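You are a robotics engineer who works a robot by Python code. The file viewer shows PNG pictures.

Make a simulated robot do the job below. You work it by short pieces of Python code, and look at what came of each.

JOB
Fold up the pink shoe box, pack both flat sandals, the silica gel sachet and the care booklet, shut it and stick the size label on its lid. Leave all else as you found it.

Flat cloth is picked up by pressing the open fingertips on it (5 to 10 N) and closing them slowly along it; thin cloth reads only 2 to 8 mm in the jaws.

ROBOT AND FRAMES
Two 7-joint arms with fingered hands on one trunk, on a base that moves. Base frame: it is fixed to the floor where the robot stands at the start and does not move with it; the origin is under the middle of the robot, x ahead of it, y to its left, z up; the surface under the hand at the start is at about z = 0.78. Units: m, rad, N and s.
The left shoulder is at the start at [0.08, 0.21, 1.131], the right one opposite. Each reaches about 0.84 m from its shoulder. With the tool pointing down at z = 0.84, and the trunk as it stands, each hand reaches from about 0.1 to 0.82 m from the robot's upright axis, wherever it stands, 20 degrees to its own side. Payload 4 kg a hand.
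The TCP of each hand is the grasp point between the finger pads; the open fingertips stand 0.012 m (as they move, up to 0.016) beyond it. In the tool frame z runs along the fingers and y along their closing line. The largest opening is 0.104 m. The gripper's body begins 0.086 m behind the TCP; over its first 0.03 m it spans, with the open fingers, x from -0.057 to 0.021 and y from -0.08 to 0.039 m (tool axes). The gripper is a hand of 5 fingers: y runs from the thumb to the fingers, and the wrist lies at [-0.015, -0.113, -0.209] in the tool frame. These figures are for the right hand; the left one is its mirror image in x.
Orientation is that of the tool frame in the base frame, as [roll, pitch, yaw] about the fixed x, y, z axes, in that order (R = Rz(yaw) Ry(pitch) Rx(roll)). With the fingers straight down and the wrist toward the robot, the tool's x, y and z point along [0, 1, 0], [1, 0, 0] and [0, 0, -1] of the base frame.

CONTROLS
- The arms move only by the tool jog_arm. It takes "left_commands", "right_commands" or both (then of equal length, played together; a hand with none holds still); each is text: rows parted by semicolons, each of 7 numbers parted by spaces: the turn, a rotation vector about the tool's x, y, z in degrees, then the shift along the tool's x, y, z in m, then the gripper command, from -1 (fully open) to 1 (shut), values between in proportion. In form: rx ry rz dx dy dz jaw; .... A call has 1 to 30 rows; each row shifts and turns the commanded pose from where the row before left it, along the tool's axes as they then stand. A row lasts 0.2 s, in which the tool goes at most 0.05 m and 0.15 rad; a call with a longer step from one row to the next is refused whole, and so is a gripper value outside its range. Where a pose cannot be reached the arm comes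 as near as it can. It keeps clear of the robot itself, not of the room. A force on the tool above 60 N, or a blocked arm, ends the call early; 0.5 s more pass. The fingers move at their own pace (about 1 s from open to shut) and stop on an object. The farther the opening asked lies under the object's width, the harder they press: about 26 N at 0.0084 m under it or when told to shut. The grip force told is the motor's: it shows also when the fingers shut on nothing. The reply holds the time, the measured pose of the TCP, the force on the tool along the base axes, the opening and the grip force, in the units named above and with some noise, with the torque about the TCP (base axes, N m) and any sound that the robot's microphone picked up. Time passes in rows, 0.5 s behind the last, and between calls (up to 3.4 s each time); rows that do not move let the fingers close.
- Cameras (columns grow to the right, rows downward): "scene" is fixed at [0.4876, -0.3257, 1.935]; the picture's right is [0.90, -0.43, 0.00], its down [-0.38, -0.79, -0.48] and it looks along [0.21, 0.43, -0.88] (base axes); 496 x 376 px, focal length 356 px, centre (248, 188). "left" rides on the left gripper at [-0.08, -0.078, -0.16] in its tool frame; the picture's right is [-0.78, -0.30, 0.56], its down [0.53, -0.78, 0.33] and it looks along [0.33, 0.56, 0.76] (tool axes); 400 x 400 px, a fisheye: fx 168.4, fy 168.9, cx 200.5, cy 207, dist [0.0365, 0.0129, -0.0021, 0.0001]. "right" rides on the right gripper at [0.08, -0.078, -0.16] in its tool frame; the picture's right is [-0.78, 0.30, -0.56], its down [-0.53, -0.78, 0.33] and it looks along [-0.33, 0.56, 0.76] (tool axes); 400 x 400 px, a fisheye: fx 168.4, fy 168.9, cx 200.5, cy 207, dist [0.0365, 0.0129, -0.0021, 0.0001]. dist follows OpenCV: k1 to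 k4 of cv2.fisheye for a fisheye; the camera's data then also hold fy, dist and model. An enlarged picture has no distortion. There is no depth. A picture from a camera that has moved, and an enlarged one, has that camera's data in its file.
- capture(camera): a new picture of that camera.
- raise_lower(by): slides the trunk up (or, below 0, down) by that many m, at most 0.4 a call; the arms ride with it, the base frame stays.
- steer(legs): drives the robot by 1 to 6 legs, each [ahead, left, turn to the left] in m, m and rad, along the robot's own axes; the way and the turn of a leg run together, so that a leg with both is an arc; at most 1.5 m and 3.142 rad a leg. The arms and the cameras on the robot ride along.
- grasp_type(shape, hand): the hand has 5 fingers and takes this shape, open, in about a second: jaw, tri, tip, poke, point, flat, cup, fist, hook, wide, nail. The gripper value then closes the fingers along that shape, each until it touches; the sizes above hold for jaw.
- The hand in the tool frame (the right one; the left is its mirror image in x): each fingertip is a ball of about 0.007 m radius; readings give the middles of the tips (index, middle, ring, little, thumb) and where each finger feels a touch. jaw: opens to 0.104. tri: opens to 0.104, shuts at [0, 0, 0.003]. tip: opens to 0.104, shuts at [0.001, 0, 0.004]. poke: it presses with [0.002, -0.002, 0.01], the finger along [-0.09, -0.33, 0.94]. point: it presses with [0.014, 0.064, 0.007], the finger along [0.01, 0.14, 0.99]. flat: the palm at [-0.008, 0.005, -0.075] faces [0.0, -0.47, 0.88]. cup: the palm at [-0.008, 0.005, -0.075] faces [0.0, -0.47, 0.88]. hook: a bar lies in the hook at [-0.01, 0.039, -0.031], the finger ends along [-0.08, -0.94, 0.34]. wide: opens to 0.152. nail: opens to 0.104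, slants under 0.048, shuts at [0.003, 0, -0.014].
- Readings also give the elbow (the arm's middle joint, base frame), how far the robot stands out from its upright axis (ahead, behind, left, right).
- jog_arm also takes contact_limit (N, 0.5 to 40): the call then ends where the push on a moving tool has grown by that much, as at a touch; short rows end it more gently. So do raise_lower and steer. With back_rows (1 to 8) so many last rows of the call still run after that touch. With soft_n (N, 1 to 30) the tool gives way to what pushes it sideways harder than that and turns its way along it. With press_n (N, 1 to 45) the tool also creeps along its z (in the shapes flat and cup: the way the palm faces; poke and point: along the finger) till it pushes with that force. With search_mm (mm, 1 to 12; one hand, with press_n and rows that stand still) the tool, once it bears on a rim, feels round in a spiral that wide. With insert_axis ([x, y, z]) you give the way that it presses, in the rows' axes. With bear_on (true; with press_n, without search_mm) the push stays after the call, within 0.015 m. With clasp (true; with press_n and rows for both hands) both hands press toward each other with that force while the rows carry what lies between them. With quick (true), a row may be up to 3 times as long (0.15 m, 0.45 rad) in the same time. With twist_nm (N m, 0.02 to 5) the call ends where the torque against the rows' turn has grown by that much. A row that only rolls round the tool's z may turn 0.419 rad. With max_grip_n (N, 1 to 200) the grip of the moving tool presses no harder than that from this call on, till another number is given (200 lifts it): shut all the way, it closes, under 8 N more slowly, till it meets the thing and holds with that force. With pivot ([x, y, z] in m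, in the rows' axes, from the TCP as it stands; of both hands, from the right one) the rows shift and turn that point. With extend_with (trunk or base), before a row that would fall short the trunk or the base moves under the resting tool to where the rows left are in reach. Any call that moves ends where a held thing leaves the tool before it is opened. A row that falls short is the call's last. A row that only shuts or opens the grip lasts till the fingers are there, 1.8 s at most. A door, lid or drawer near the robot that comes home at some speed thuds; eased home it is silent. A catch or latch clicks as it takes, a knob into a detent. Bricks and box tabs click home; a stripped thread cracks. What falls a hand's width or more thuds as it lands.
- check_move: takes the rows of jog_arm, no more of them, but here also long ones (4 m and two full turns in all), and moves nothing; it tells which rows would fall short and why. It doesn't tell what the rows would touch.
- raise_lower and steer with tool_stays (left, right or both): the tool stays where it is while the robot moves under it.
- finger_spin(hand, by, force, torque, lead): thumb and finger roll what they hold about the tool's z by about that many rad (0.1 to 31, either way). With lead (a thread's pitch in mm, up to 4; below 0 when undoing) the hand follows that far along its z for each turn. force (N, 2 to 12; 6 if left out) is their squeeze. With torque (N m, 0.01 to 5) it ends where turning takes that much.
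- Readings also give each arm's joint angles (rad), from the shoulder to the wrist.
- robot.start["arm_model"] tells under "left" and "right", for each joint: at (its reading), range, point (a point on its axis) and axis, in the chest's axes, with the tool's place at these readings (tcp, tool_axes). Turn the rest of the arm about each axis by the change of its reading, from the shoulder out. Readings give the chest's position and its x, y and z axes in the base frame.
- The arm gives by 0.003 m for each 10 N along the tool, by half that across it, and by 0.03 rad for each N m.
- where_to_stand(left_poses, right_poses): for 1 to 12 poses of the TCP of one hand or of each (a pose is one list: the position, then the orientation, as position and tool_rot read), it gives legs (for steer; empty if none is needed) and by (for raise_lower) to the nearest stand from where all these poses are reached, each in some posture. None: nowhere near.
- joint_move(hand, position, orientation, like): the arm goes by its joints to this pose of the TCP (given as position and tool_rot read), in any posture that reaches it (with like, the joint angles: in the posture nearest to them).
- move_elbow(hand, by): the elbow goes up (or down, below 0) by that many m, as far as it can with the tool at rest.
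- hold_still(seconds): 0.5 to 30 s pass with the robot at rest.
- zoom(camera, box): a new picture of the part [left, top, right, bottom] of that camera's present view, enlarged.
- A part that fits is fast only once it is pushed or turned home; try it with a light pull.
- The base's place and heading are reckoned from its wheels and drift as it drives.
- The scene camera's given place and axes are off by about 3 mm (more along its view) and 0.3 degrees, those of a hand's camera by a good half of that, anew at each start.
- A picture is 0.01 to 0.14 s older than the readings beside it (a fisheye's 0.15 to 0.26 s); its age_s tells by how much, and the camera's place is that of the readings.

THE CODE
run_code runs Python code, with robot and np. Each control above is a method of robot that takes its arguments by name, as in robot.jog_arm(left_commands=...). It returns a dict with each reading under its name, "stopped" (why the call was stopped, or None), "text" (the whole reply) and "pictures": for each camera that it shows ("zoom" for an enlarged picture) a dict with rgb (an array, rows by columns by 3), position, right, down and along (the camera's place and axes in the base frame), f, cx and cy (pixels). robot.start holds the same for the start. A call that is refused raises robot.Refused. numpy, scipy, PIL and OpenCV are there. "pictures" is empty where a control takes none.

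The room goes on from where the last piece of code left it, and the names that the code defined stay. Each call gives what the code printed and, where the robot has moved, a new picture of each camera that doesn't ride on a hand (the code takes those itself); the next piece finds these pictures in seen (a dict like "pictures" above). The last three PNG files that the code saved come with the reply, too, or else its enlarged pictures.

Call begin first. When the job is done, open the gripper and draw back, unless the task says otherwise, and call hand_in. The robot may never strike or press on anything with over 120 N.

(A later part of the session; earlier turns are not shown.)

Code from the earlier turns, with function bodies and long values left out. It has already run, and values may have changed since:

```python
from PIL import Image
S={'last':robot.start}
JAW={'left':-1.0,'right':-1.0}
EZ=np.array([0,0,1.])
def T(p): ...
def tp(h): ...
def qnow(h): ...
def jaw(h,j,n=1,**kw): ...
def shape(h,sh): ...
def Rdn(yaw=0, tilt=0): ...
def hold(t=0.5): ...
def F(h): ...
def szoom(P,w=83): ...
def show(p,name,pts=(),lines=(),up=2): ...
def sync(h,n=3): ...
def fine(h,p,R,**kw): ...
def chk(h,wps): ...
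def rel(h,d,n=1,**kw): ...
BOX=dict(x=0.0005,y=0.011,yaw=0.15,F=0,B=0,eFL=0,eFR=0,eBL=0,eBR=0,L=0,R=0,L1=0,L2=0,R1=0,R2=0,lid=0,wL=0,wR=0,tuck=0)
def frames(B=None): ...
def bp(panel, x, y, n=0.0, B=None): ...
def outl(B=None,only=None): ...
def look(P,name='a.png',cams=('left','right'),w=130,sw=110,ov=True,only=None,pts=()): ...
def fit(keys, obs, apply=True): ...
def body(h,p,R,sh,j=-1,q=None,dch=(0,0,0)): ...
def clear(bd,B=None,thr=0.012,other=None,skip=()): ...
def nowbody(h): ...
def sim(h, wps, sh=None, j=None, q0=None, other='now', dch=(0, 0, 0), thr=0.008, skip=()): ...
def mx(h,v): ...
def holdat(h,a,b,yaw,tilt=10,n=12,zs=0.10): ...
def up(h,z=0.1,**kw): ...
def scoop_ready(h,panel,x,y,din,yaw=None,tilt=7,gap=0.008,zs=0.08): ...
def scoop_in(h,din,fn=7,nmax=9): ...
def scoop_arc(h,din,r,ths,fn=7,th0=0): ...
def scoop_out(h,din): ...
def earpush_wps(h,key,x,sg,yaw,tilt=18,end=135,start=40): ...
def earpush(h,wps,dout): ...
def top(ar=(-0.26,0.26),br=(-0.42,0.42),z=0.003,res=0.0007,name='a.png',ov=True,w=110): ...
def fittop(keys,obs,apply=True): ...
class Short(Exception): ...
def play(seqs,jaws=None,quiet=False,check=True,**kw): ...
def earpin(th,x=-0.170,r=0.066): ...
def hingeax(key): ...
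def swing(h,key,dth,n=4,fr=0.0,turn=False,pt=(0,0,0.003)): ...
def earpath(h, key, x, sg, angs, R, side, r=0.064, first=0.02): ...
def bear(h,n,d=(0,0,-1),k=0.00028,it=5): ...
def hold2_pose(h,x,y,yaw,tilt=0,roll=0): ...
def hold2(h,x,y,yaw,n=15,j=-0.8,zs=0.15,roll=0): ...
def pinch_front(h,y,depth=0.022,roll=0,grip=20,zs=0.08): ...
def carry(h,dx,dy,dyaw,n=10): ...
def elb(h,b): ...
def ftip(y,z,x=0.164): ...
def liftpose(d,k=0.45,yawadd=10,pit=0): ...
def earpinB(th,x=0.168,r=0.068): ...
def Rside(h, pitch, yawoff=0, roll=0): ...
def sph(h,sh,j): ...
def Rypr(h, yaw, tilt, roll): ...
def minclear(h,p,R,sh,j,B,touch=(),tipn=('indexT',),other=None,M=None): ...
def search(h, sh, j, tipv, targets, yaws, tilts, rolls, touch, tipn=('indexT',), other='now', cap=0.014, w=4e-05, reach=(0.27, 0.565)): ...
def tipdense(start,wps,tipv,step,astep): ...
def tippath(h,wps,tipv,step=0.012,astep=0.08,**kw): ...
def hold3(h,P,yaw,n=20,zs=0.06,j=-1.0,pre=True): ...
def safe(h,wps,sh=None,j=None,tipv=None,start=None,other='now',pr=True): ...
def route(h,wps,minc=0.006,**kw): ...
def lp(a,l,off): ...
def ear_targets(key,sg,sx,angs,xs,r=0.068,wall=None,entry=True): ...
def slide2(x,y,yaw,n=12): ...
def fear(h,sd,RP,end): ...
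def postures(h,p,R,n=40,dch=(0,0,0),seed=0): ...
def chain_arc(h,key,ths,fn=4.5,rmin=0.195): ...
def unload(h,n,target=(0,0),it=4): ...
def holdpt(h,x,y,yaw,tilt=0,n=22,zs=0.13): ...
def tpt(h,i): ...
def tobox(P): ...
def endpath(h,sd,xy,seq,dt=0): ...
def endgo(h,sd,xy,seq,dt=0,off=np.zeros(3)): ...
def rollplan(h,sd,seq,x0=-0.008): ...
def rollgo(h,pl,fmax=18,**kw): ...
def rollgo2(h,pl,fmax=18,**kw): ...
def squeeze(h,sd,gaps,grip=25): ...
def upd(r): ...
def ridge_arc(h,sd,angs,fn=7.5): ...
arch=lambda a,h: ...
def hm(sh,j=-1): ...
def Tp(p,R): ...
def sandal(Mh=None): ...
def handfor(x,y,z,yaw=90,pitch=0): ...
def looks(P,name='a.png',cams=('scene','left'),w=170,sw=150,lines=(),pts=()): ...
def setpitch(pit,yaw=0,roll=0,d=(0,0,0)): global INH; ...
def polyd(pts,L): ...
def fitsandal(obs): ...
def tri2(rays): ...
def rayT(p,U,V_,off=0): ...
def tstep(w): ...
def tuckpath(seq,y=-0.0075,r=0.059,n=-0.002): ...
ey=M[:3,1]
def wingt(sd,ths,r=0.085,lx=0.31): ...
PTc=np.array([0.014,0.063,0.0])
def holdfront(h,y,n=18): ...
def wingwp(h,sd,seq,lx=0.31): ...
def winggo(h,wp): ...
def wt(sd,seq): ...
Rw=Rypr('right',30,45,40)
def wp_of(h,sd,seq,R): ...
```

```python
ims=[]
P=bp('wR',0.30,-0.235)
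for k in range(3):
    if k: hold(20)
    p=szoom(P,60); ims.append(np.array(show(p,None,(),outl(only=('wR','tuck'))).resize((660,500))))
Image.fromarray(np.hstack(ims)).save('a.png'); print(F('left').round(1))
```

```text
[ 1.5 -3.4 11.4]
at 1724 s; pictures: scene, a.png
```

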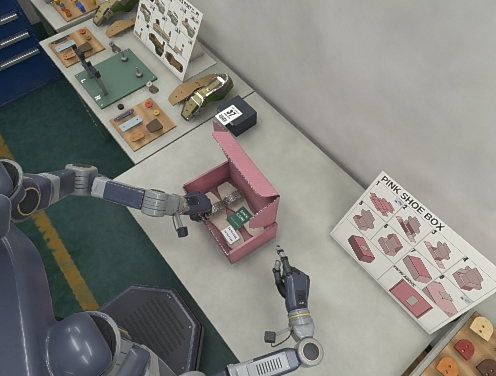

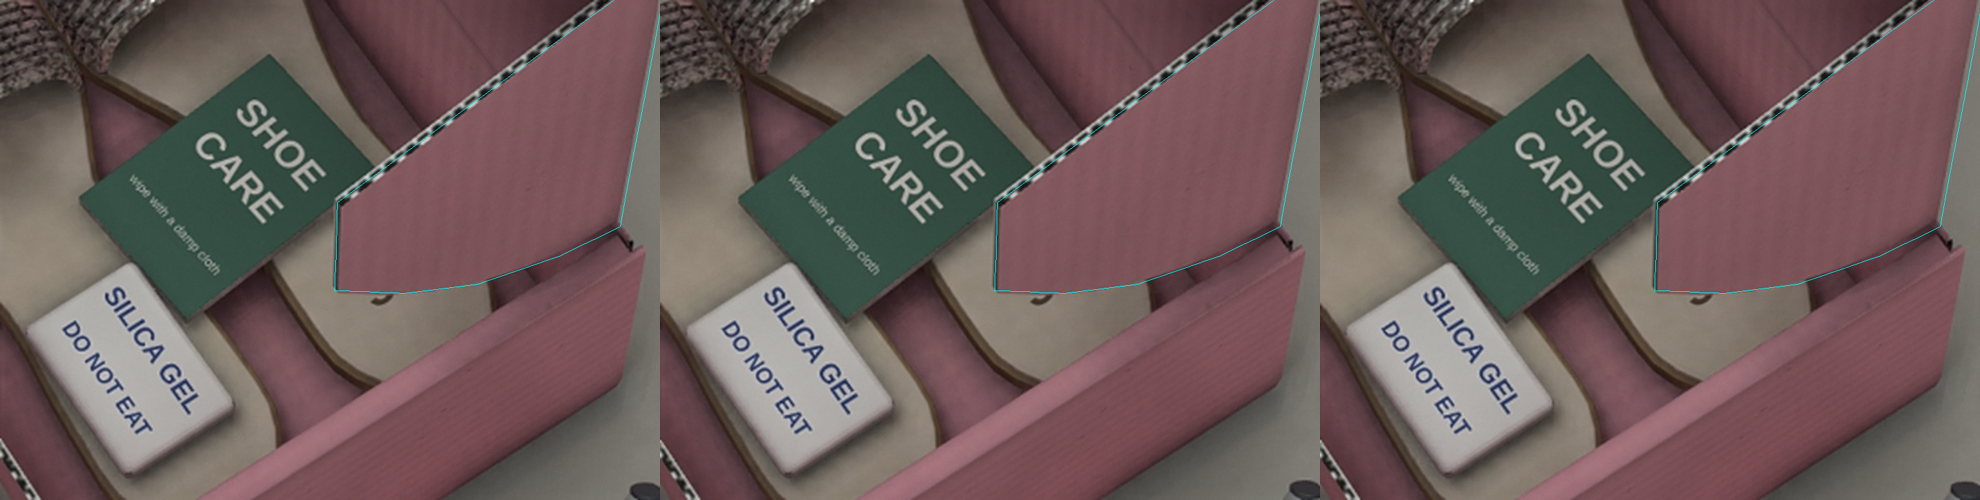

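```python
M=frames()['base']; ex=M[:3,0]; ey=M[:3,1]
print(unload('left',16))
winggo('right',wp_of('right','R',[(90,0,0.068,0.285,-0.014),(105,0,0.068,0.285,-0.009),(122,0,0.068,0.285,-0.009),(133,-1,0.068,0.285,-0.009),(140,-2,0.068,0.285,-0.009),(120,0,0.068,0.285,-0.009),(102,0,0.068,0.285,-0.009),(88,0,0.068,0.285,-0.02)],Rw))
rel('right',-ey*0.07,3)
BOX.update(wR=97,lid=0)
look(bp('wR',0.27,-0.15),cams=('scene','right'),sw=130,w=160)
```

```text
[-0.4 -0.1 17.1]
{'wR': 90, 'lid': 0} [0.5 0.2 0.4] [-0.4 -2.  15.8] None
{'wR': 105, 'lid': 0} [-1.  -1.6 -0.6] [-0.7 -0.6 15.4] [0.0182, 0.068, 0.005]
{'wR': 122, 'lid': 0} [-0.9 -2.2 -0.8] [-1.5 -0.6 16.1] [0.0104, 0.0679, 0.0048]
{'wR': 133, 'lid': -1} [-0.  -1.7  0.4] [-0.2  1.3 16. ] [0.0099, 0.0688, 0.005]
{'wR': 140, 'lid': -2} [-1.  -1.   0.4] [-1.1 -1.1 15.5] [0.0106, 0.0692, 0.005]
{'wR': 120, 'lid': 0} [ 0.8 -1.1  0.7] [-1.  -0.8 15.3] [0.0101, 0.0705, 0.0044]
{'wR': 102, 'lid': 0} [ 0.4  0.4 -0.9] [-0.4 -1.3 15.1] None
{'wR': 88, 'lid': 0} [ 0.3 -0.8  0.5] [ 0.1 -0.1 14.7] None
at 1740 s; pictures: scene, a.png
```

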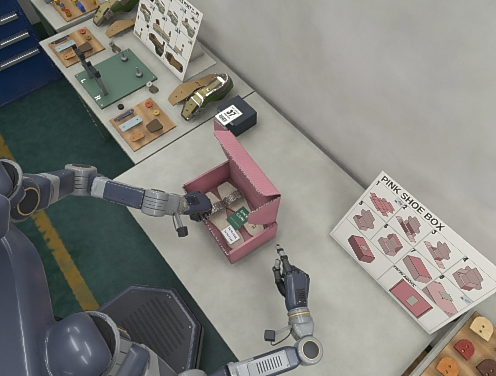

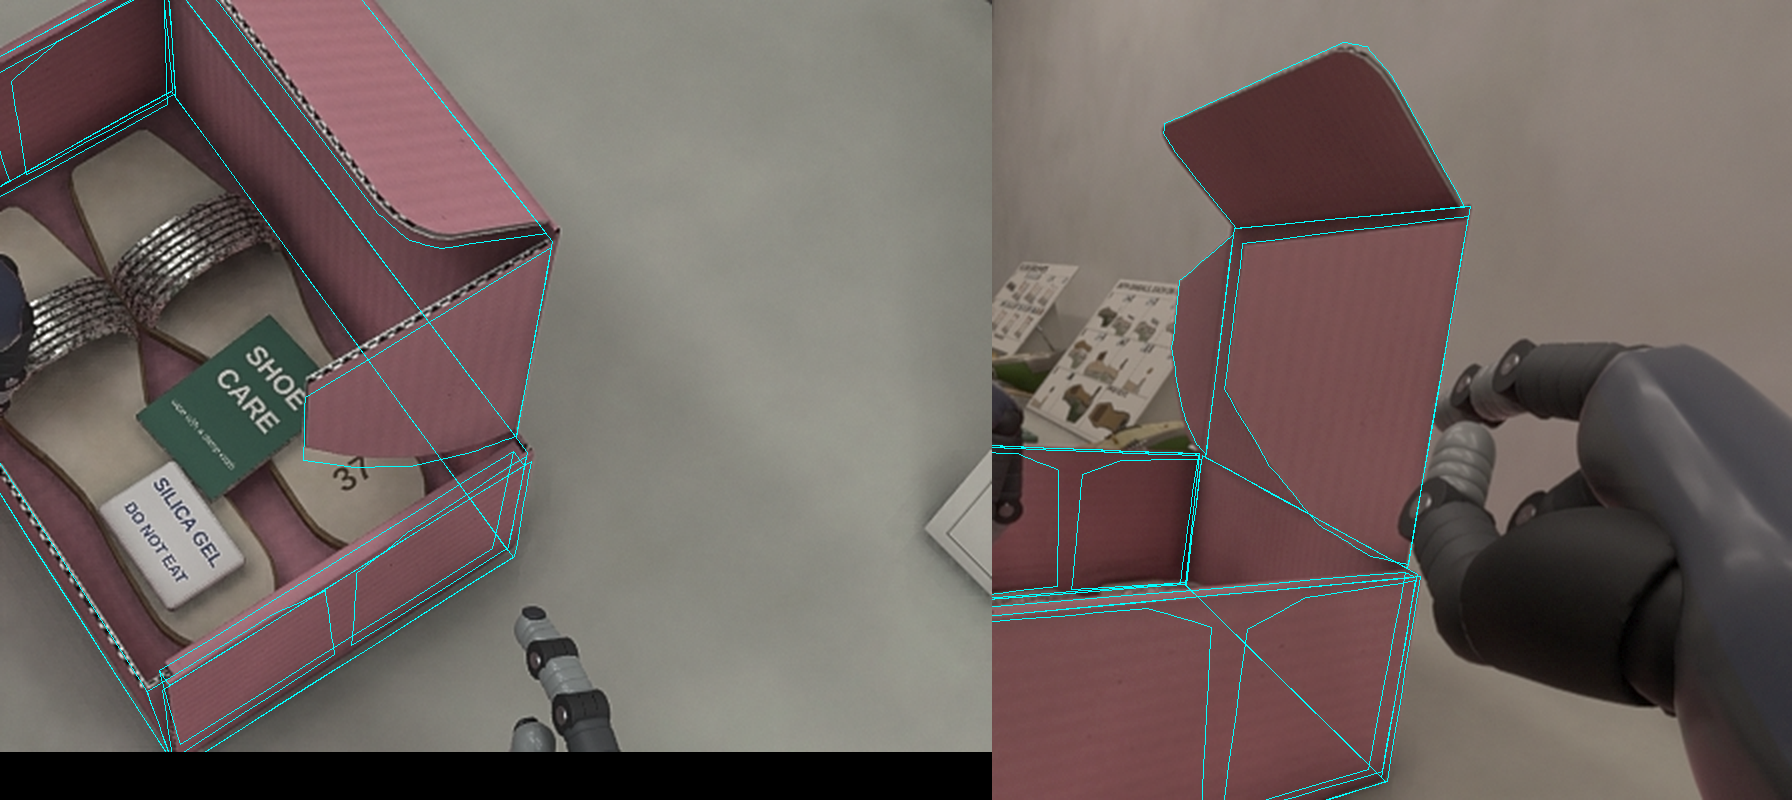

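```python
BOX.update(wR=99.5,lid=-1.5)
rel('left',EZ*0.004,2); jaw('left',0.35,2); rel('left',EZ*0.07,4)
route('left',[(np.array([-0.08,0.14,0.19]),Rdn(-30,5))])
shape('left','point'); JAW['left']=-1
RwL=Rypr('left',-30+2*BOX['yaw'],45,40)
route('left',[(np.array([-0.05,0.25,0.19]),Rypr('left',-38,25,20)),(np.array([0.02,0.33,0.19]),RwL)])
route('right',[(np.array([-0.06,-0.25,0.2]),Rypr('right',25,20,20)),(np.array([-0.09,-0.12,0.19]),Rdn(10,0))])
holdfront('right',-0.02)
look(bp('lid',0.22,0.05),cams=('scene','left'),sw=200,w=220)
```

```text
clear: ['27 F/indexT']
clear: ['91 F/indexT', '101 wL/indexT']
clear: ['95 wR/indexT', '20 wR/indexT']
  !! right off by [ 0.0047  0.0005 -0.0023] 0.006 F [ 0.2  0.4 -0.2]
clear: ['19 wR/indexT']
  !! right off by [-0.005   0.0005  0.0032] 0.007 F [ 0.1 -0.3 -0.4]
right hold [ 1.3  0.3 19.8] 25.8 [-0.0932 -0.02    0.0745]
at 1771 s; pictures: scene, a.png
```

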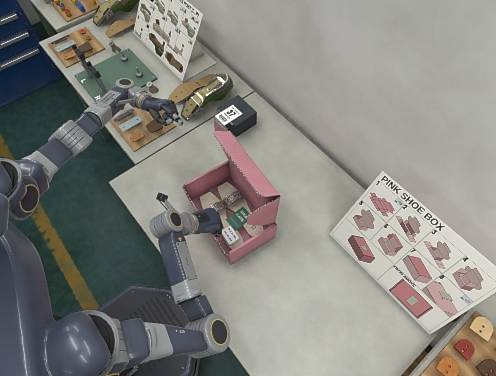

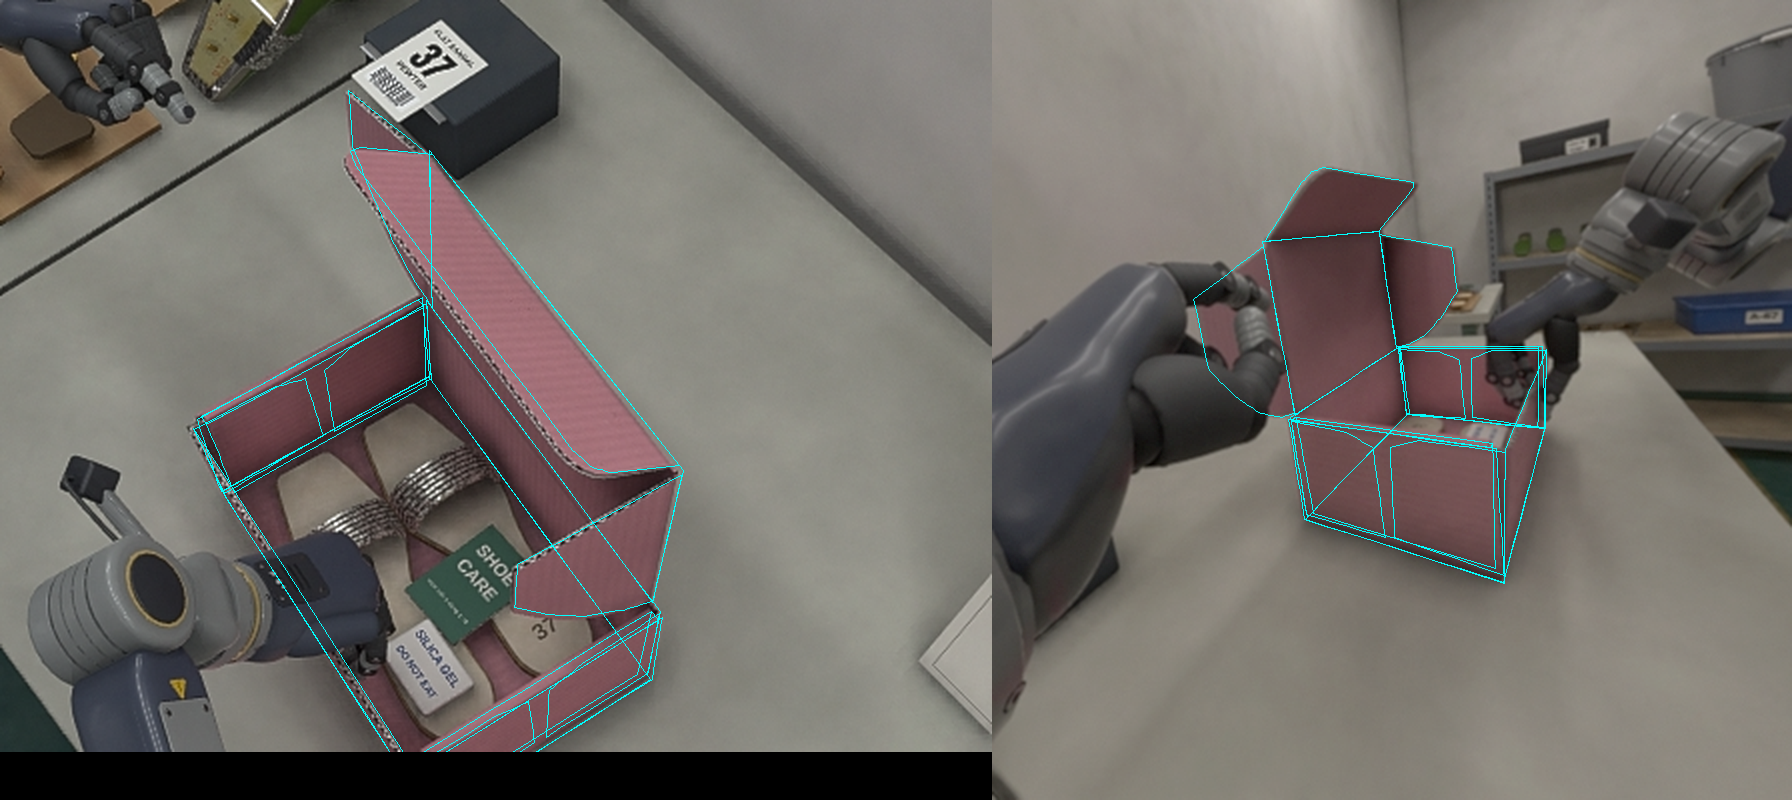

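```python
BOX.update(wL=0)
wp0=wp_of('left','L',[(0,-1.5,0.14,0.257,-0.03),(0,-1.5,0.068,0.257,-0.02)],RwL)
wp1=wp_of('left','L',[(5,2,0.068,0.257,-0.009),(13,8,0.068,0.257,-0.009),(23,13,0.068,0.257,-0.009),(33,14,0.068,0.257,-0.009),(43,13,0.068,0.257,-0.009)],RwL)
wp2=wp_of('left','L',[(54,10,0.068,0.257,-0.009),(66,6,0.069,0.26,-0.009),(78,3,0.07,0.268,-0.009),(90,1,0.07,0.277,-0.009),(102,0,0.07,0.285,-0.009),(113,0,0.068,0.285,-0.009),(124,-1,0.068,0.285,-0.009),(134,-2,0.068,0.285,-0.009)],RwL)
q=sim('left',wp0+wp1+wp2,'point',-1,thr=0.02)
```

```text
[0.149 0.313 0.117] {'wL': 0, 'lid': -1.5} q [ 0.6  1.1 -0.5  0.1  1.9 -1.5 -1.5] UNREACH 0.048 0.28 []
[0.132 0.242 0.117] {'wL': 0, 'lid': -1.5} q [ 0.5  1.1 -0.3  0.1  1.8 -1.5 -1.6] UNREACH 0.029 0.17 ['wL/indexM 7']
[0.111 0.245 0.118] {'wL': 5, 'lid': 2} q [ 0.5  1.1 -0.3  0.1  1.8 -1.6 -1.6] UNREACH 0.023 0.14 ['wL/indexM -0']
[0.096 0.246 0.117] {'wL': 13, 'lid': 8} q [ 0.5  1.1 -0.2  0.1  1.7 -1.6 -1.6] UNREACH 0.018 0.11 ['wL/indexT 2']
[0.079 0.246 0.113] {'wL': 23, 'lid': 13} q [ 0.5  1.  -0.2  0.1  1.7 -1.7 -1.6] UNREACH 0.014 0.08 ['wL/indexT 2']
[0.067 0.243 0.11 ] {'wL': 33, 'lid': 14} q [ 0.5  1.  -0.2  0.1  1.6 -1.7 -1.6] UNREACH 0.010 0.06 ['wL/indexT 2']
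[0.057 0.238 0.109] {'wL': 43, 'lid': 13} q [ 0.5  1.  -0.1  0.1  1.6 -1.7 -1.6] UNREACH 0.006 0.04 ['wL/indexT 2']
[0.049 0.23  0.11 ] {'wL': 54, 'lid': 10} q [ 0.5  1.  -0.1  0.1  1.6 -1.7 -1.6]  ['wL/indexT 1']
[0.042 0.22  0.116] {'wL': 66, 'lid': 6} q [ 0.5  0.9 -0.1  0.3  1.6 -1.7 -1.5]  ['wL/indexT 1']
[0.036 0.207 0.127] {'wL': 78, 'lid': 3} q [ 0.5  0.8 -0.1  0.5  1.6 -1.7 -1.4]  ['wL/indexT 1']
[0.034 0.193 0.138] {'wL': 90, 'lid': 1} q [ 0.5  0.8 -0.2  0.6  1.7 -1.7 -1.3]  ['wL/indexT 0']
[0.033 0.178 0.147] {'wL': 102, 'lid': 0} q [ 0.5  0.7 -0.2  0.7  1.7 -1.6 -1.3]  ['wL/indexT 0']
[0.036 0.165 0.147] {'wL': 113, 'lid': 0} q [ 0.5  0.7 -0.2  0.7  1.7 -1.6 -1.3]  ['wL/indexT -0']
[0.041 0.153 0.148] {'wL': 124, 'lid': -1} q [ 0.5  0.7 -0.3  0.7  1.7 -1.6 -1.3]  ['wL/indexT -0']
[0.048 0.142 0.149] {'wL': 134, 'lid': -2} q [ 0.4  0.7 -0.3  0.7  1.7 -1.5 -1.3]  ['wL/indexT -0']
at 1771 s; pictures: none, as the robot has not moved
```

```python
seqL=[(0,-1.5,0.068,0.257,-0.018),(5,2,0.068,0.257,-0.009),(13,8,0.068,0.257,-0.009),(23,13,0.068,0.257,-0.009),(43,13,0.068,0.257,-0.009),(66,6,0.069,0.26,-0.009),(90,1,0.07,0.277,-0.009),(113,0,0.068,0.285,-0.009),(134,-2,0.068,0.285,-0.009)]
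wpL=search('left','point',-1,mx('left',PTc),wt('L',seqL),[-10,-20,-30,-40,-50,-60],[0,15,30,45],[0,10,20,30,40],('wL',),reach=(0.3,0.56))
q=sim('left',wpL,'point',-1,thr=0.015)
```

```text
{'wL': 0, 'lid': -1.5} (-20, 0, 40) 4 wL/thumbT
{'wL': 5, 'lid': 2} (-30, 0, 30) 5 wL/indexP
{'wL': 13, 'lid': 8} (-30, 15, 30) 6 wL/indexP
{'wL': 23, 'lid': 13} (-20, 30, 40) 7 wL/thumbT
{'wL': 43, 'lid': 13} (-20, 45, 40) 11 wL/thumbT
{'wL': 66, 'lid': 6} (-20, 45, 40) 17 wL/indexM
{'wL': 90, 'lid': 1} (-20, 45, 40) 20 wL/indexM
{'wL': 113, 'lid': 0} (-20, 45, 40) 22 wL/indexM
{'wL': 134, 'lid': -2} (-20, 45, 40) 21 wL/indexM
[0.095 0.24  0.159] {'wL': 0, 'lid': -1.5} q [ 0.7  1.1 -1.   0.8  1.7 -1.3 -0.4]  ['wL/thumbT 0']
[0.084 0.253 0.162] {'wL': 5, 'lid': 2} q [ 0.7  1.2 -1.   0.8  1.6 -1.3 -0.5]  ['wL/indexP 1']
[0.072 0.253 0.145] {'wL': 13, 'lid': 8} q [ 0.8  1.  -0.9  0.9  1.7 -1.2 -0.7]  ['wL/indexP 2']
[0.057 0.239 0.125] {'wL': 23, 'lid': 13} q [ 0.9  0.7 -0.7  1.   1.8 -1.2 -0.9]  ['wL/indexT 3']
[0.046 0.227 0.109] {'wL': 43, 'lid': 13} q [ 0.8  0.6 -0.6  0.9  1.9 -1.3 -1.3]  ['wL/indexT 2']
[0.031 0.209 0.116] {'wL': 66, 'lid': 6} q [ 0.8  0.5 -0.6  1.   1.9 -1.2 -1.2]  ['wL/indexT 1']
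[0.022 0.183 0.138] {'wL': 90, 'lid': 1} q [ 0.8  0.4 -0.6  1.2  1.8 -1.2 -1.1]  ['wL/indexT 1']
[0.025 0.155 0.147] {'wL': 113, 'lid': 0} q [ 0.8  0.4 -0.6  1.3  1.8 -1.1 -1.1]  ['wL/indexT 0']
[0.036 0.131 0.149] {'wL': 134, 'lid': -2} q [ 0.7  0.4 -0.6  1.3  1.8 -1.1 -1.1]  ['wL/indexT 0']
at 1771 s; pictures: none, as the robot has not moved
```

```python
rel('right',EZ*0.004,2); jaw('right',0.2,2); rel('right',EZ*0.02,2)
upd(robot.raise_lower(by=-0.08,tool_stays='both')); upd(robot.steer(legs=[[0.03,0,0]],tool_stays='both'))
sync('left'); sync('right'); print(tp('left')[0],tp('right')[0],T(np.array(S['last']['chest position'])))
P=bp('F',-0.197+0.032,-0.02); fine('right',P,Rdn(BOX['yaw'],0),step=0.01); jaw('right',1,2,max_grip_n=26); print(unload('right',18,it=7),qnow('right'))
q=sim('left',wp0+wp1[::2]+wp2[::3],'point',-1,thr=0.02)
look(bp('lid',0.22,0.05),cams=('scene','left'),sw=200,w=220)
```

```text
[0.0213 0.3293 0.1902] [-0.0772  0.0062  0.0912] [-0.4944  0.0074  0.3612]
[-0.  -0.2 17.3] [ 0.183  0.778 -1.265  1.911  0.143 -1.901  1.258]
[0.149 0.313 0.117] {'wL': 0, 'lid': -1.5} q [ 0.6  1.2 -0.5  0.1  1.9 -1.7 -1.4] UNREACH 0.026 0.15 []
[0.132 0.242 0.117] {'wL': 0, 'lid': -1.5} q [ 0.5  1.2 -0.3  0.1  1.8 -1.7 -1.4] UNREACH 0.006 0.04 ['wL/indexM 7']
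[0.111 0.245 0.118] {'wL': 5, 'lid': 2} q [ 0.5  1.1 -0.3  0.1  1.8 -1.7 -1.4]  ['wL/indexM -0']
[0.079 0.246 0.113] {'wL': 23, 'lid': 13} q [ 0.6  0.9 -0.3  0.5  1.8 -1.7 -1.3]  ['wL/indexT 2']
[0.057 0.238 0.109] {'wL': 43, 'lid': 13} q [ 0.6  0.8 -0.3  0.7  1.8 -1.7 -1.2]  ['wL/indexT 2']
[0.049 0.23  0.11 ] {'wL': 54, 'lid': 10} q [ 0.7  0.8 -0.4  0.7  1.8 -1.7 -1.2]  ['wL/indexT 1']
[0.034 0.193 0.138] {'wL': 90, 'lid': 1} q [ 0.7  0.7 -0.4  1.   1.8 -1.6 -1. ]  ['wL/indexT 0']
[0.041 0.153 0.148] {'wL': 124, 'lid': -1} q [ 0.6  0.7 -0.4  1.1  1.8 -1.5 -1. ]  ['wL/indexT -0']
at 1794 s; pictures: scene, a.png
```

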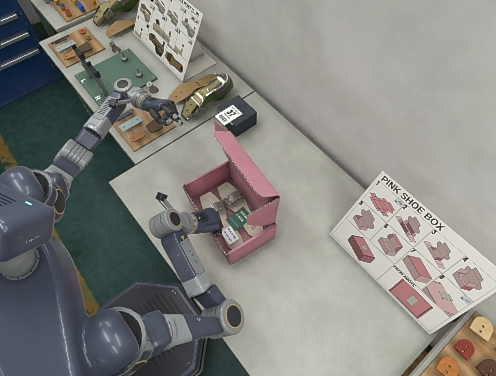

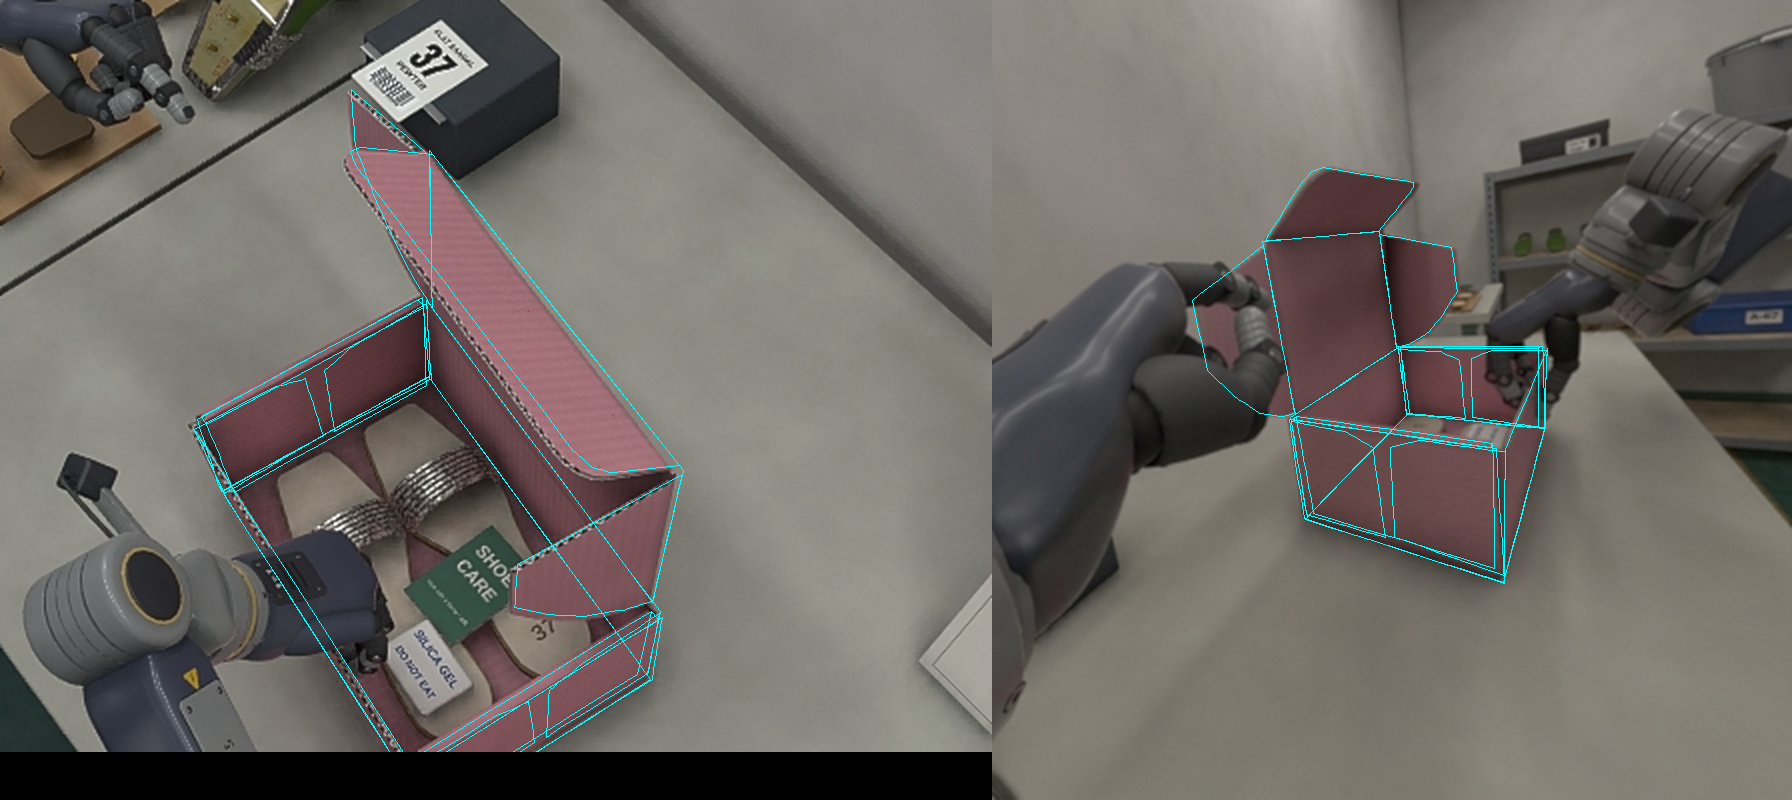

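```python
seqL=[(0,-1.5,0.115,0.257,0.0),(0,-1.5,0.105,0.257,-0.016),(0,-1.5,0.07,0.257,-0.015),(5,2,0.07,0.257,-0.009),(13,8,0.069,0.257,-0.009),(23,13,0.068,0.257,-0.009),(33,14,0.068,0.257,-0.009),(43,13,0.068,0.257,-0.009)]
wpL=search('left','point',-1,mx('left',PTc),wt('L',seqL),[-25,-30,-35,-40,-45],[0,10,20,30,45],[20,30,40,50],('wL',),reach=(0.3,0.56))
q=sim('left',wpL,'point',-1,thr=0.015)
```

```text
{'wL': 0, 'lid': -1.5} (-25, 10, 50) 27 wL/indexM
{'wL': 0, 'lid': -1.5} (-25, 10, 50) 24 wL/indexM
{'wL': 0, 'lid': -1.5} (-25, 10, 50) 7 wL/thumbT
{'wL': 5, 'lid': 2} (-30, 20, 50) 7 wL/indexM
{'wL': 13, 'lid': 8} (-30, 30, 50) 10 wL/thumbT
{'wL': 23, 'lid': 13} (-35, 45, 40) 11 wL/indexM
{'wL': 33, 'lid': 14} (-40, 45, 40) 14 wL/thumbT
{'wL': 43, 'lid': 13} (-40, 45, 40) 17 wL/indexM
[0.087 0.291 0.147] {'wL': 0, 'lid': -1.5} q [ 0.8  1.1 -0.8  0.7  1.9 -1.5 -0.5]  ['wL/indexT 13']
[0.102 0.279 0.147] {'wL': 0, 'lid': -1.5} q [ 0.7  1.1 -0.8  0.6  1.9 -1.5 -0.5]  ['wL/indexT 15']
[0.097 0.245 0.147] {'wL': 0, 'lid': -1.5} q [ 0.8  1.1 -0.8  0.8  1.8 -1.4 -0.4]  ['wL/thumbT 3']
[0.089 0.249 0.137] {'wL': 5, 'lid': 2} q [ 0.7  1.  -0.7  0.7  1.9 -1.5 -0.7]  ['wL/indexM 3']
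[0.079 0.246 0.127] {'wL': 13, 'lid': 8} q [ 0.7  0.9 -0.6  0.7  1.9 -1.5 -0.9]  ['wL/indexT 3']
[0.075 0.243 0.113] {'wL': 23, 'lid': 13} q [ 0.7  0.8 -0.5  0.8  1.9 -1.5 -1.2]  ['wL/indexT 2']
[0.066 0.242 0.11 ] {'wL': 33, 'lid': 14} q [ 0.7  0.9 -0.5  0.7  1.9 -1.6 -1.2]  ['wL/indexT 2']
[0.056 0.237 0.109] {'wL': 43, 'lid': 13} q [ 0.7  0.8 -0.5  0.7  1.9 -1.6 -1.2]  ['wL/indexT 2']
at 1794 s; pictures: none, as the robot has not moved
```

```python
route('left',[(wpL[0][0]+[-0.03,0.02,0.01],wpL[0][1])]+[w[:2] for w in wpL[:2]],minc=0.004); sync('left')
winggo('left',wpL[2:])
look(bp('lid',0.22,0.05),cams=('scene','left'),sw=200,w=220)
```

```text
clear: ['35 wL/indexT', '13 wL/indexT', '12 wL/indexT']
{'wL': 0, 'lid': -1.5} [ 0.   0.1 -0.7] [-0.6 -0.9 15.7] None
{'wL': 5, 'lid': 2} [-0.  -0.5  0.3] [-1.   0.8 15.6] [-0.0189, 0.0485, -0.0311]
{'wL': 13, 'lid': 8} [1.2 0.4 1.4] [-0.7 -1.2 15.1] [-0.0181, 0.0529, -0.0231]
{'wL': 23, 'lid': 13} [1.7 0.6 1.8] [-0.5  0.8 14.3] [-0.0177, 0.0595, 0.0004]
{'wL': 33, 'lid': 14} [ 3.2 -0.5  1.2] [-0.5 -1.  14.6] [-0.0172, 0.0611, 0.0027]
{'wL': 43, 'lid': 13} [1.9 1.2 0.8] [-0.7 -1.3 14.9] [-0.0186, 0.0607, 0.0035]
at 1805 s; pictures: scene, a.png
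```

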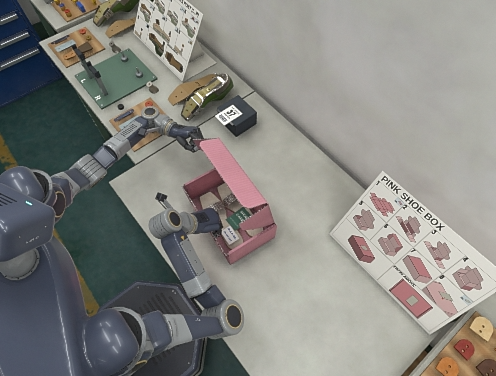

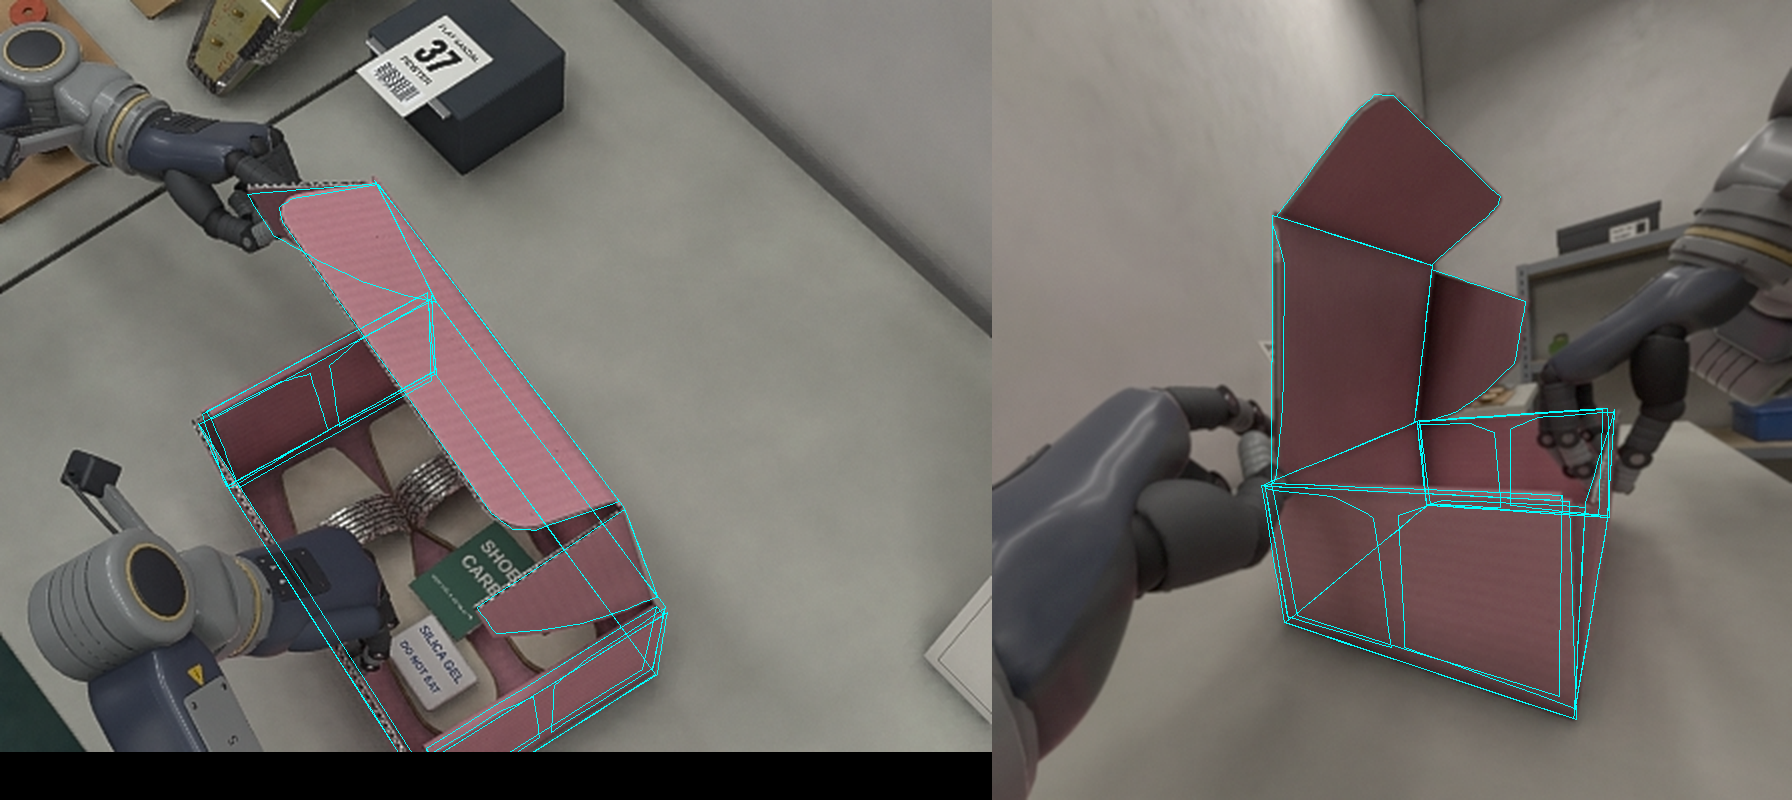

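```python
RwL=Rypr('left',-40,45,40)
wp2=wp_of('left','L',[(54,10,0.068,0.257,-0.009),(66,6,0.069,0.26,-0.009),(78,3,0.07,0.268,-0.009),(90,1,0.07,0.277,-0.009),(102,0,0.07,0.285,-0.009),(113,0,0.068,0.285,-0.009),(124,-1,0.068,0.285,-0.009),(134,-2,0.068,0.285,-0.009),(116,0,0.068,0.285,-0.009),(100,0,0.068,0.285,-0.009),(86,0,0.068,0.285,-0.02)],RwL)
ok=winggo('left',wp2)
if ok: rel('left',ey*0.07,3)
BOX.update(wL=94,lid=0)
look(bp('lid',0.22,0.0)-ex*0.04,cams=('scene','right'),sw=170,w=200)
```

```text
{'wL': 54, 'lid': 10} [ 2.   1.1 -0.1] [-0.9 -1.2 14.7] [-0.0181, 0.0654, 0.0063]
{'wL': 66, 'lid': 6} [ 0.9  2.4 -1.3] [-1.  -0.8 15.3] [-0.0182, 0.0679, 0.0064]
{'wL': 78, 'lid': 3} [-0.1  1.9 -0.7] [-0.2  0.5 15.4] [-0.0193, 0.0682, 0.0055]
{'wL': 90, 'lid': 1} [-0.6  1.6 -0.9] [-0.2  1.5 14. ] [-0.0178, 0.0679, 0.0053]
{'wL': 102, 'lid': 0} [ 0.   1.7 -0.5] [ 0.2 -0.3 14.1] [-0.0193, 0.0675, 0.0057]
{'wL': 113, 'lid': 0} [-1.   2.4  0.1] [ 0.1  1.4 14. ] [-0.0114, 0.0684, 0.0045]
{'wL': 124, 'lid': -1} [0.1 1.4 0.7] [-0.3 -1.6 13.6] [-0.0098, 0.0695, 0.0039]
{'wL': 134, 'lid': -2} [-1.7  1.9 -0.1] [-0.8 -0.8 13.2] [-0.0109, 0.0682, 0.0056]
{'wL': 116, 'lid': 0} [-0.6  0.8 -0.5] [-0.1 -0.4 14.8] [-0.0102, 0.0703, 0.0057]
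{'wL': 100, 'lid': 0} [0.8 0.5 0.4] [-0.9  0.1 13.5] [-0.0195, 0.0682, 0.0057]
{'wL': 86, 'lid': 0} [ 0.2 -0.5  0.6] [ 0.3  0.9 13.9] None
at 1817 s; pictures: scene, a.png
```

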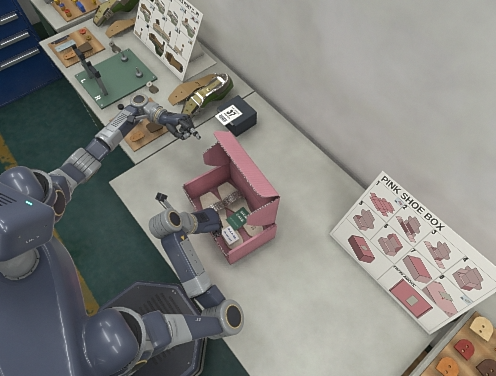

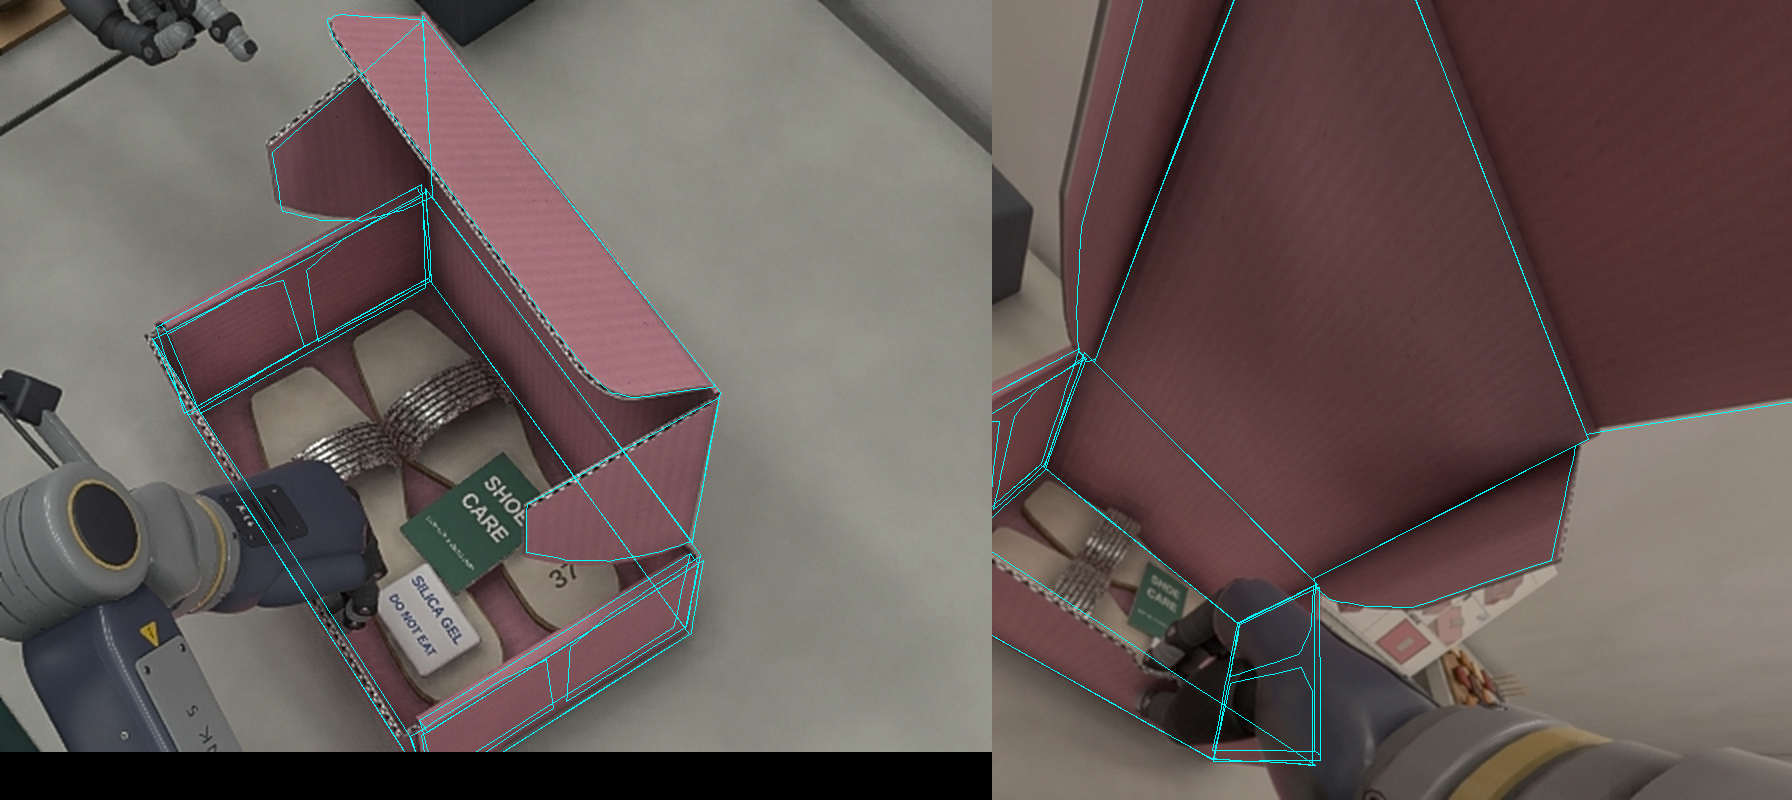

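```python
fit(['wL','wR'],[('right','wL',0.275,0.235,1061,191),('scene','wL',0.332,0.235,268,145),('scene','wL',0.275,0.235,278,205),('scene','wR',0.332,-0.235,526,508),('right','wR',0.275,-0.235,1556,563)])
d=95.5-BOX['wL']; print(d)
ok=winggo('left',wp_of('left','L',[(90,0,0.068,0.285,-0.014),(105,0,0.068,0.285,-0.009),(122,-1,0.068,0.285,-0.009),(134+d,-2,0.068,0.285,-0.009),(120,0,0.068,0.285,-0.009),(102,0,0.068,0.285,-0.009),(86,0,0.068,0.285,-0.02)],RwL))
if ok: rel('left',ey*0.07,3)
BOX.update(wL=95.5,lid=0)
look(bp('lid',0.22,0.0)-ex*0.04,cams=('scene','right'),sw=170,w=200)
```

```text
{'wL': np.float64(88.6091), 'wR': np.float64(91.6458)} resid [  -2.    9.   -5.   -5.   -4.   -5.   14.   20. -133.   58.]
6.890900000000002
{'wL': 90, 'lid': 0} [-0.6  0.6  0.2] [ 0.9  1.  12.3] None
{'wL': 105, 'lid': 0} [-1.1  1.1 -1.8] [-1.  -2.4 12.5] [-0.0194, 0.0674, 0.005]
{'wL': 122, 'lid': -1} [0.  1.2 0. ] [-0.  -3.7 13.1] [-0.0111, 0.0674, 0.0045]
{'wL': np.float64(140.8909), 'lid': -2} [0.1 1.6 0.1] [ 0.5 -0.2 13.6] [-0.0118, 0.0704, 0.0058]
{'wL': 120, 'lid': 0} [-0.1  0.7  1.2] [ 0.3  0.3 13.1] [-0.0107, 0.0681, 0.0049]
{'wL': 102, 'lid': 0} [-0.9 -0.2  0.3] [ 0.  -0.2 13.9] None
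{'wL': 86, 'lid': 0} [-0.5  0.  -0.7] [ 0.7 -0.7 12.1] None
at 1829 s; pictures: scene, a.png
```

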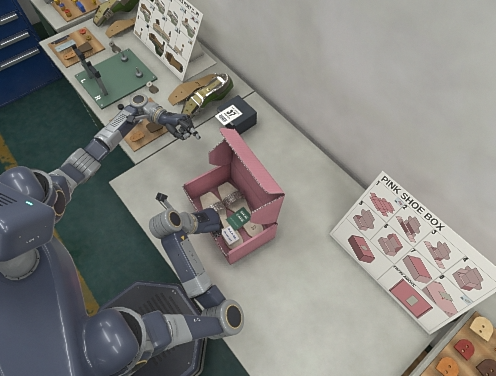

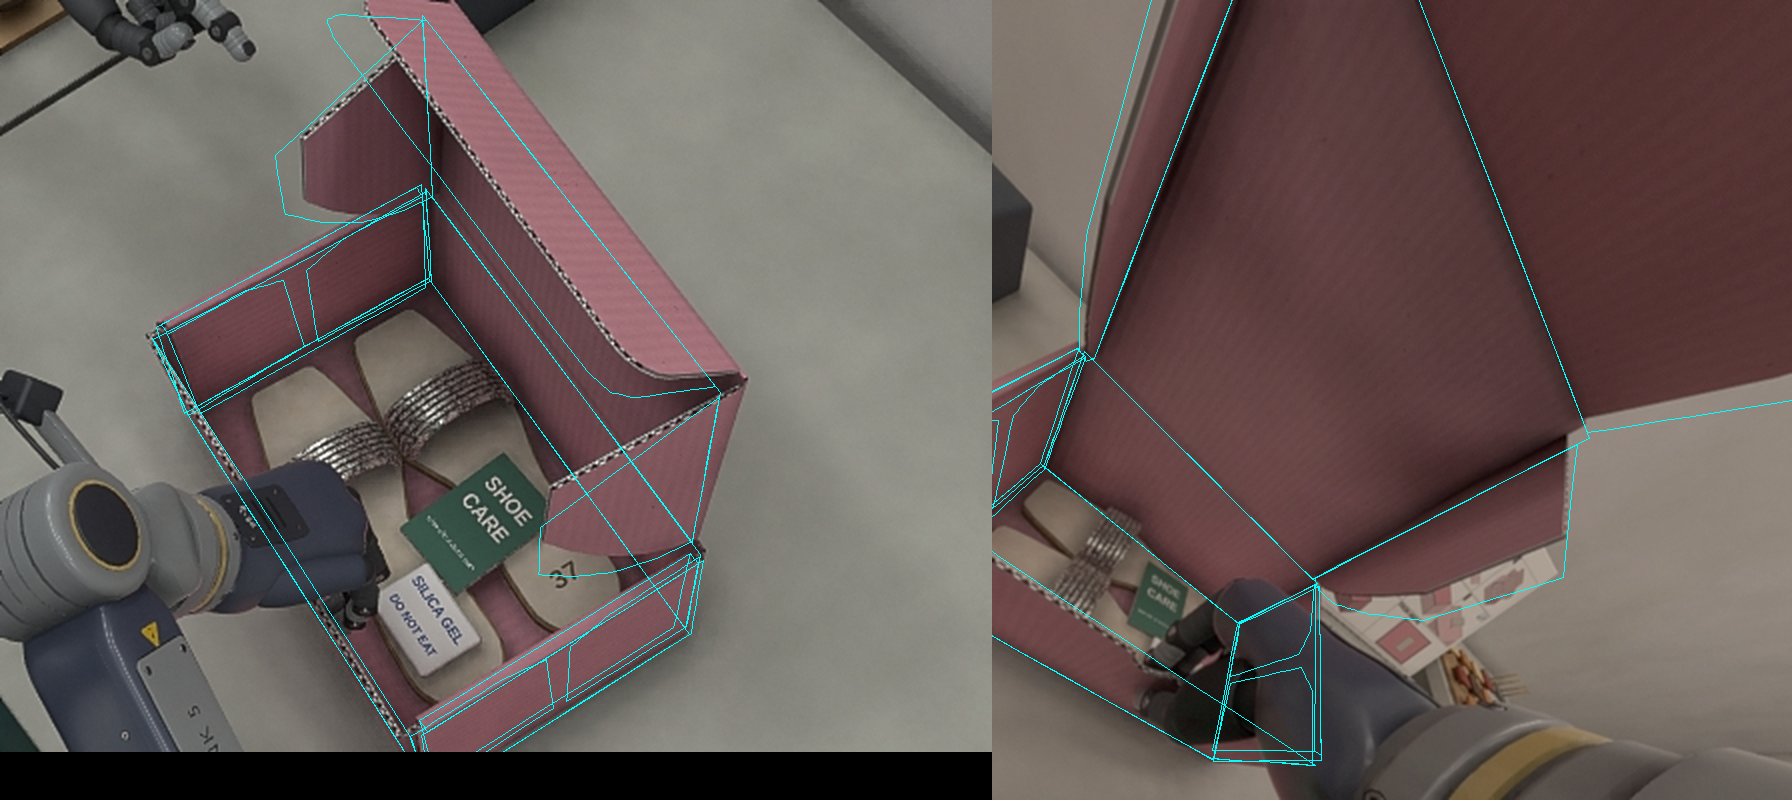

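```python
BOX.update(wR=99,lid=-5)
fit(['wL','wR','lid','B','tuck'],[('scene','lid',0.3725,-0.135,745,377),('scene','wR',0.332,-0.235,549,488),('scene','wR',0.275,-0.235,546,540),('scene','wL',0.332,0.235,302,137),('scene','wL',0.275,0.235,305,201),('right','wL',0.275,0.235,1102,205),('right','wR',0.332,-0.235,1567,536),('right','lid',0.3725,-0.135,1579,420),('scene','B',0.1985,-0.143,702,549),('scene','tuck',0.448,-0.126,655,372)])
look(bp('lid',0.22,0.0)-ex*0.04,cams=('scene','left'),sw=170,w=200)
```

```text
{'wL': np.float64(95.8729), 'wR': np.float64(98.4254), 'lid': np.float64(-2.7042), 'B': np.float64(87.2562), 'tuck': np.float64(51.9651)} resid [ 4. -0.  4. -1. -2.  0. -5. -0. -5. -1.  6. -0. -3.  1. -5.  9.  4.  2. -6. -6.]
at 1829 s; pictures: a.png
```

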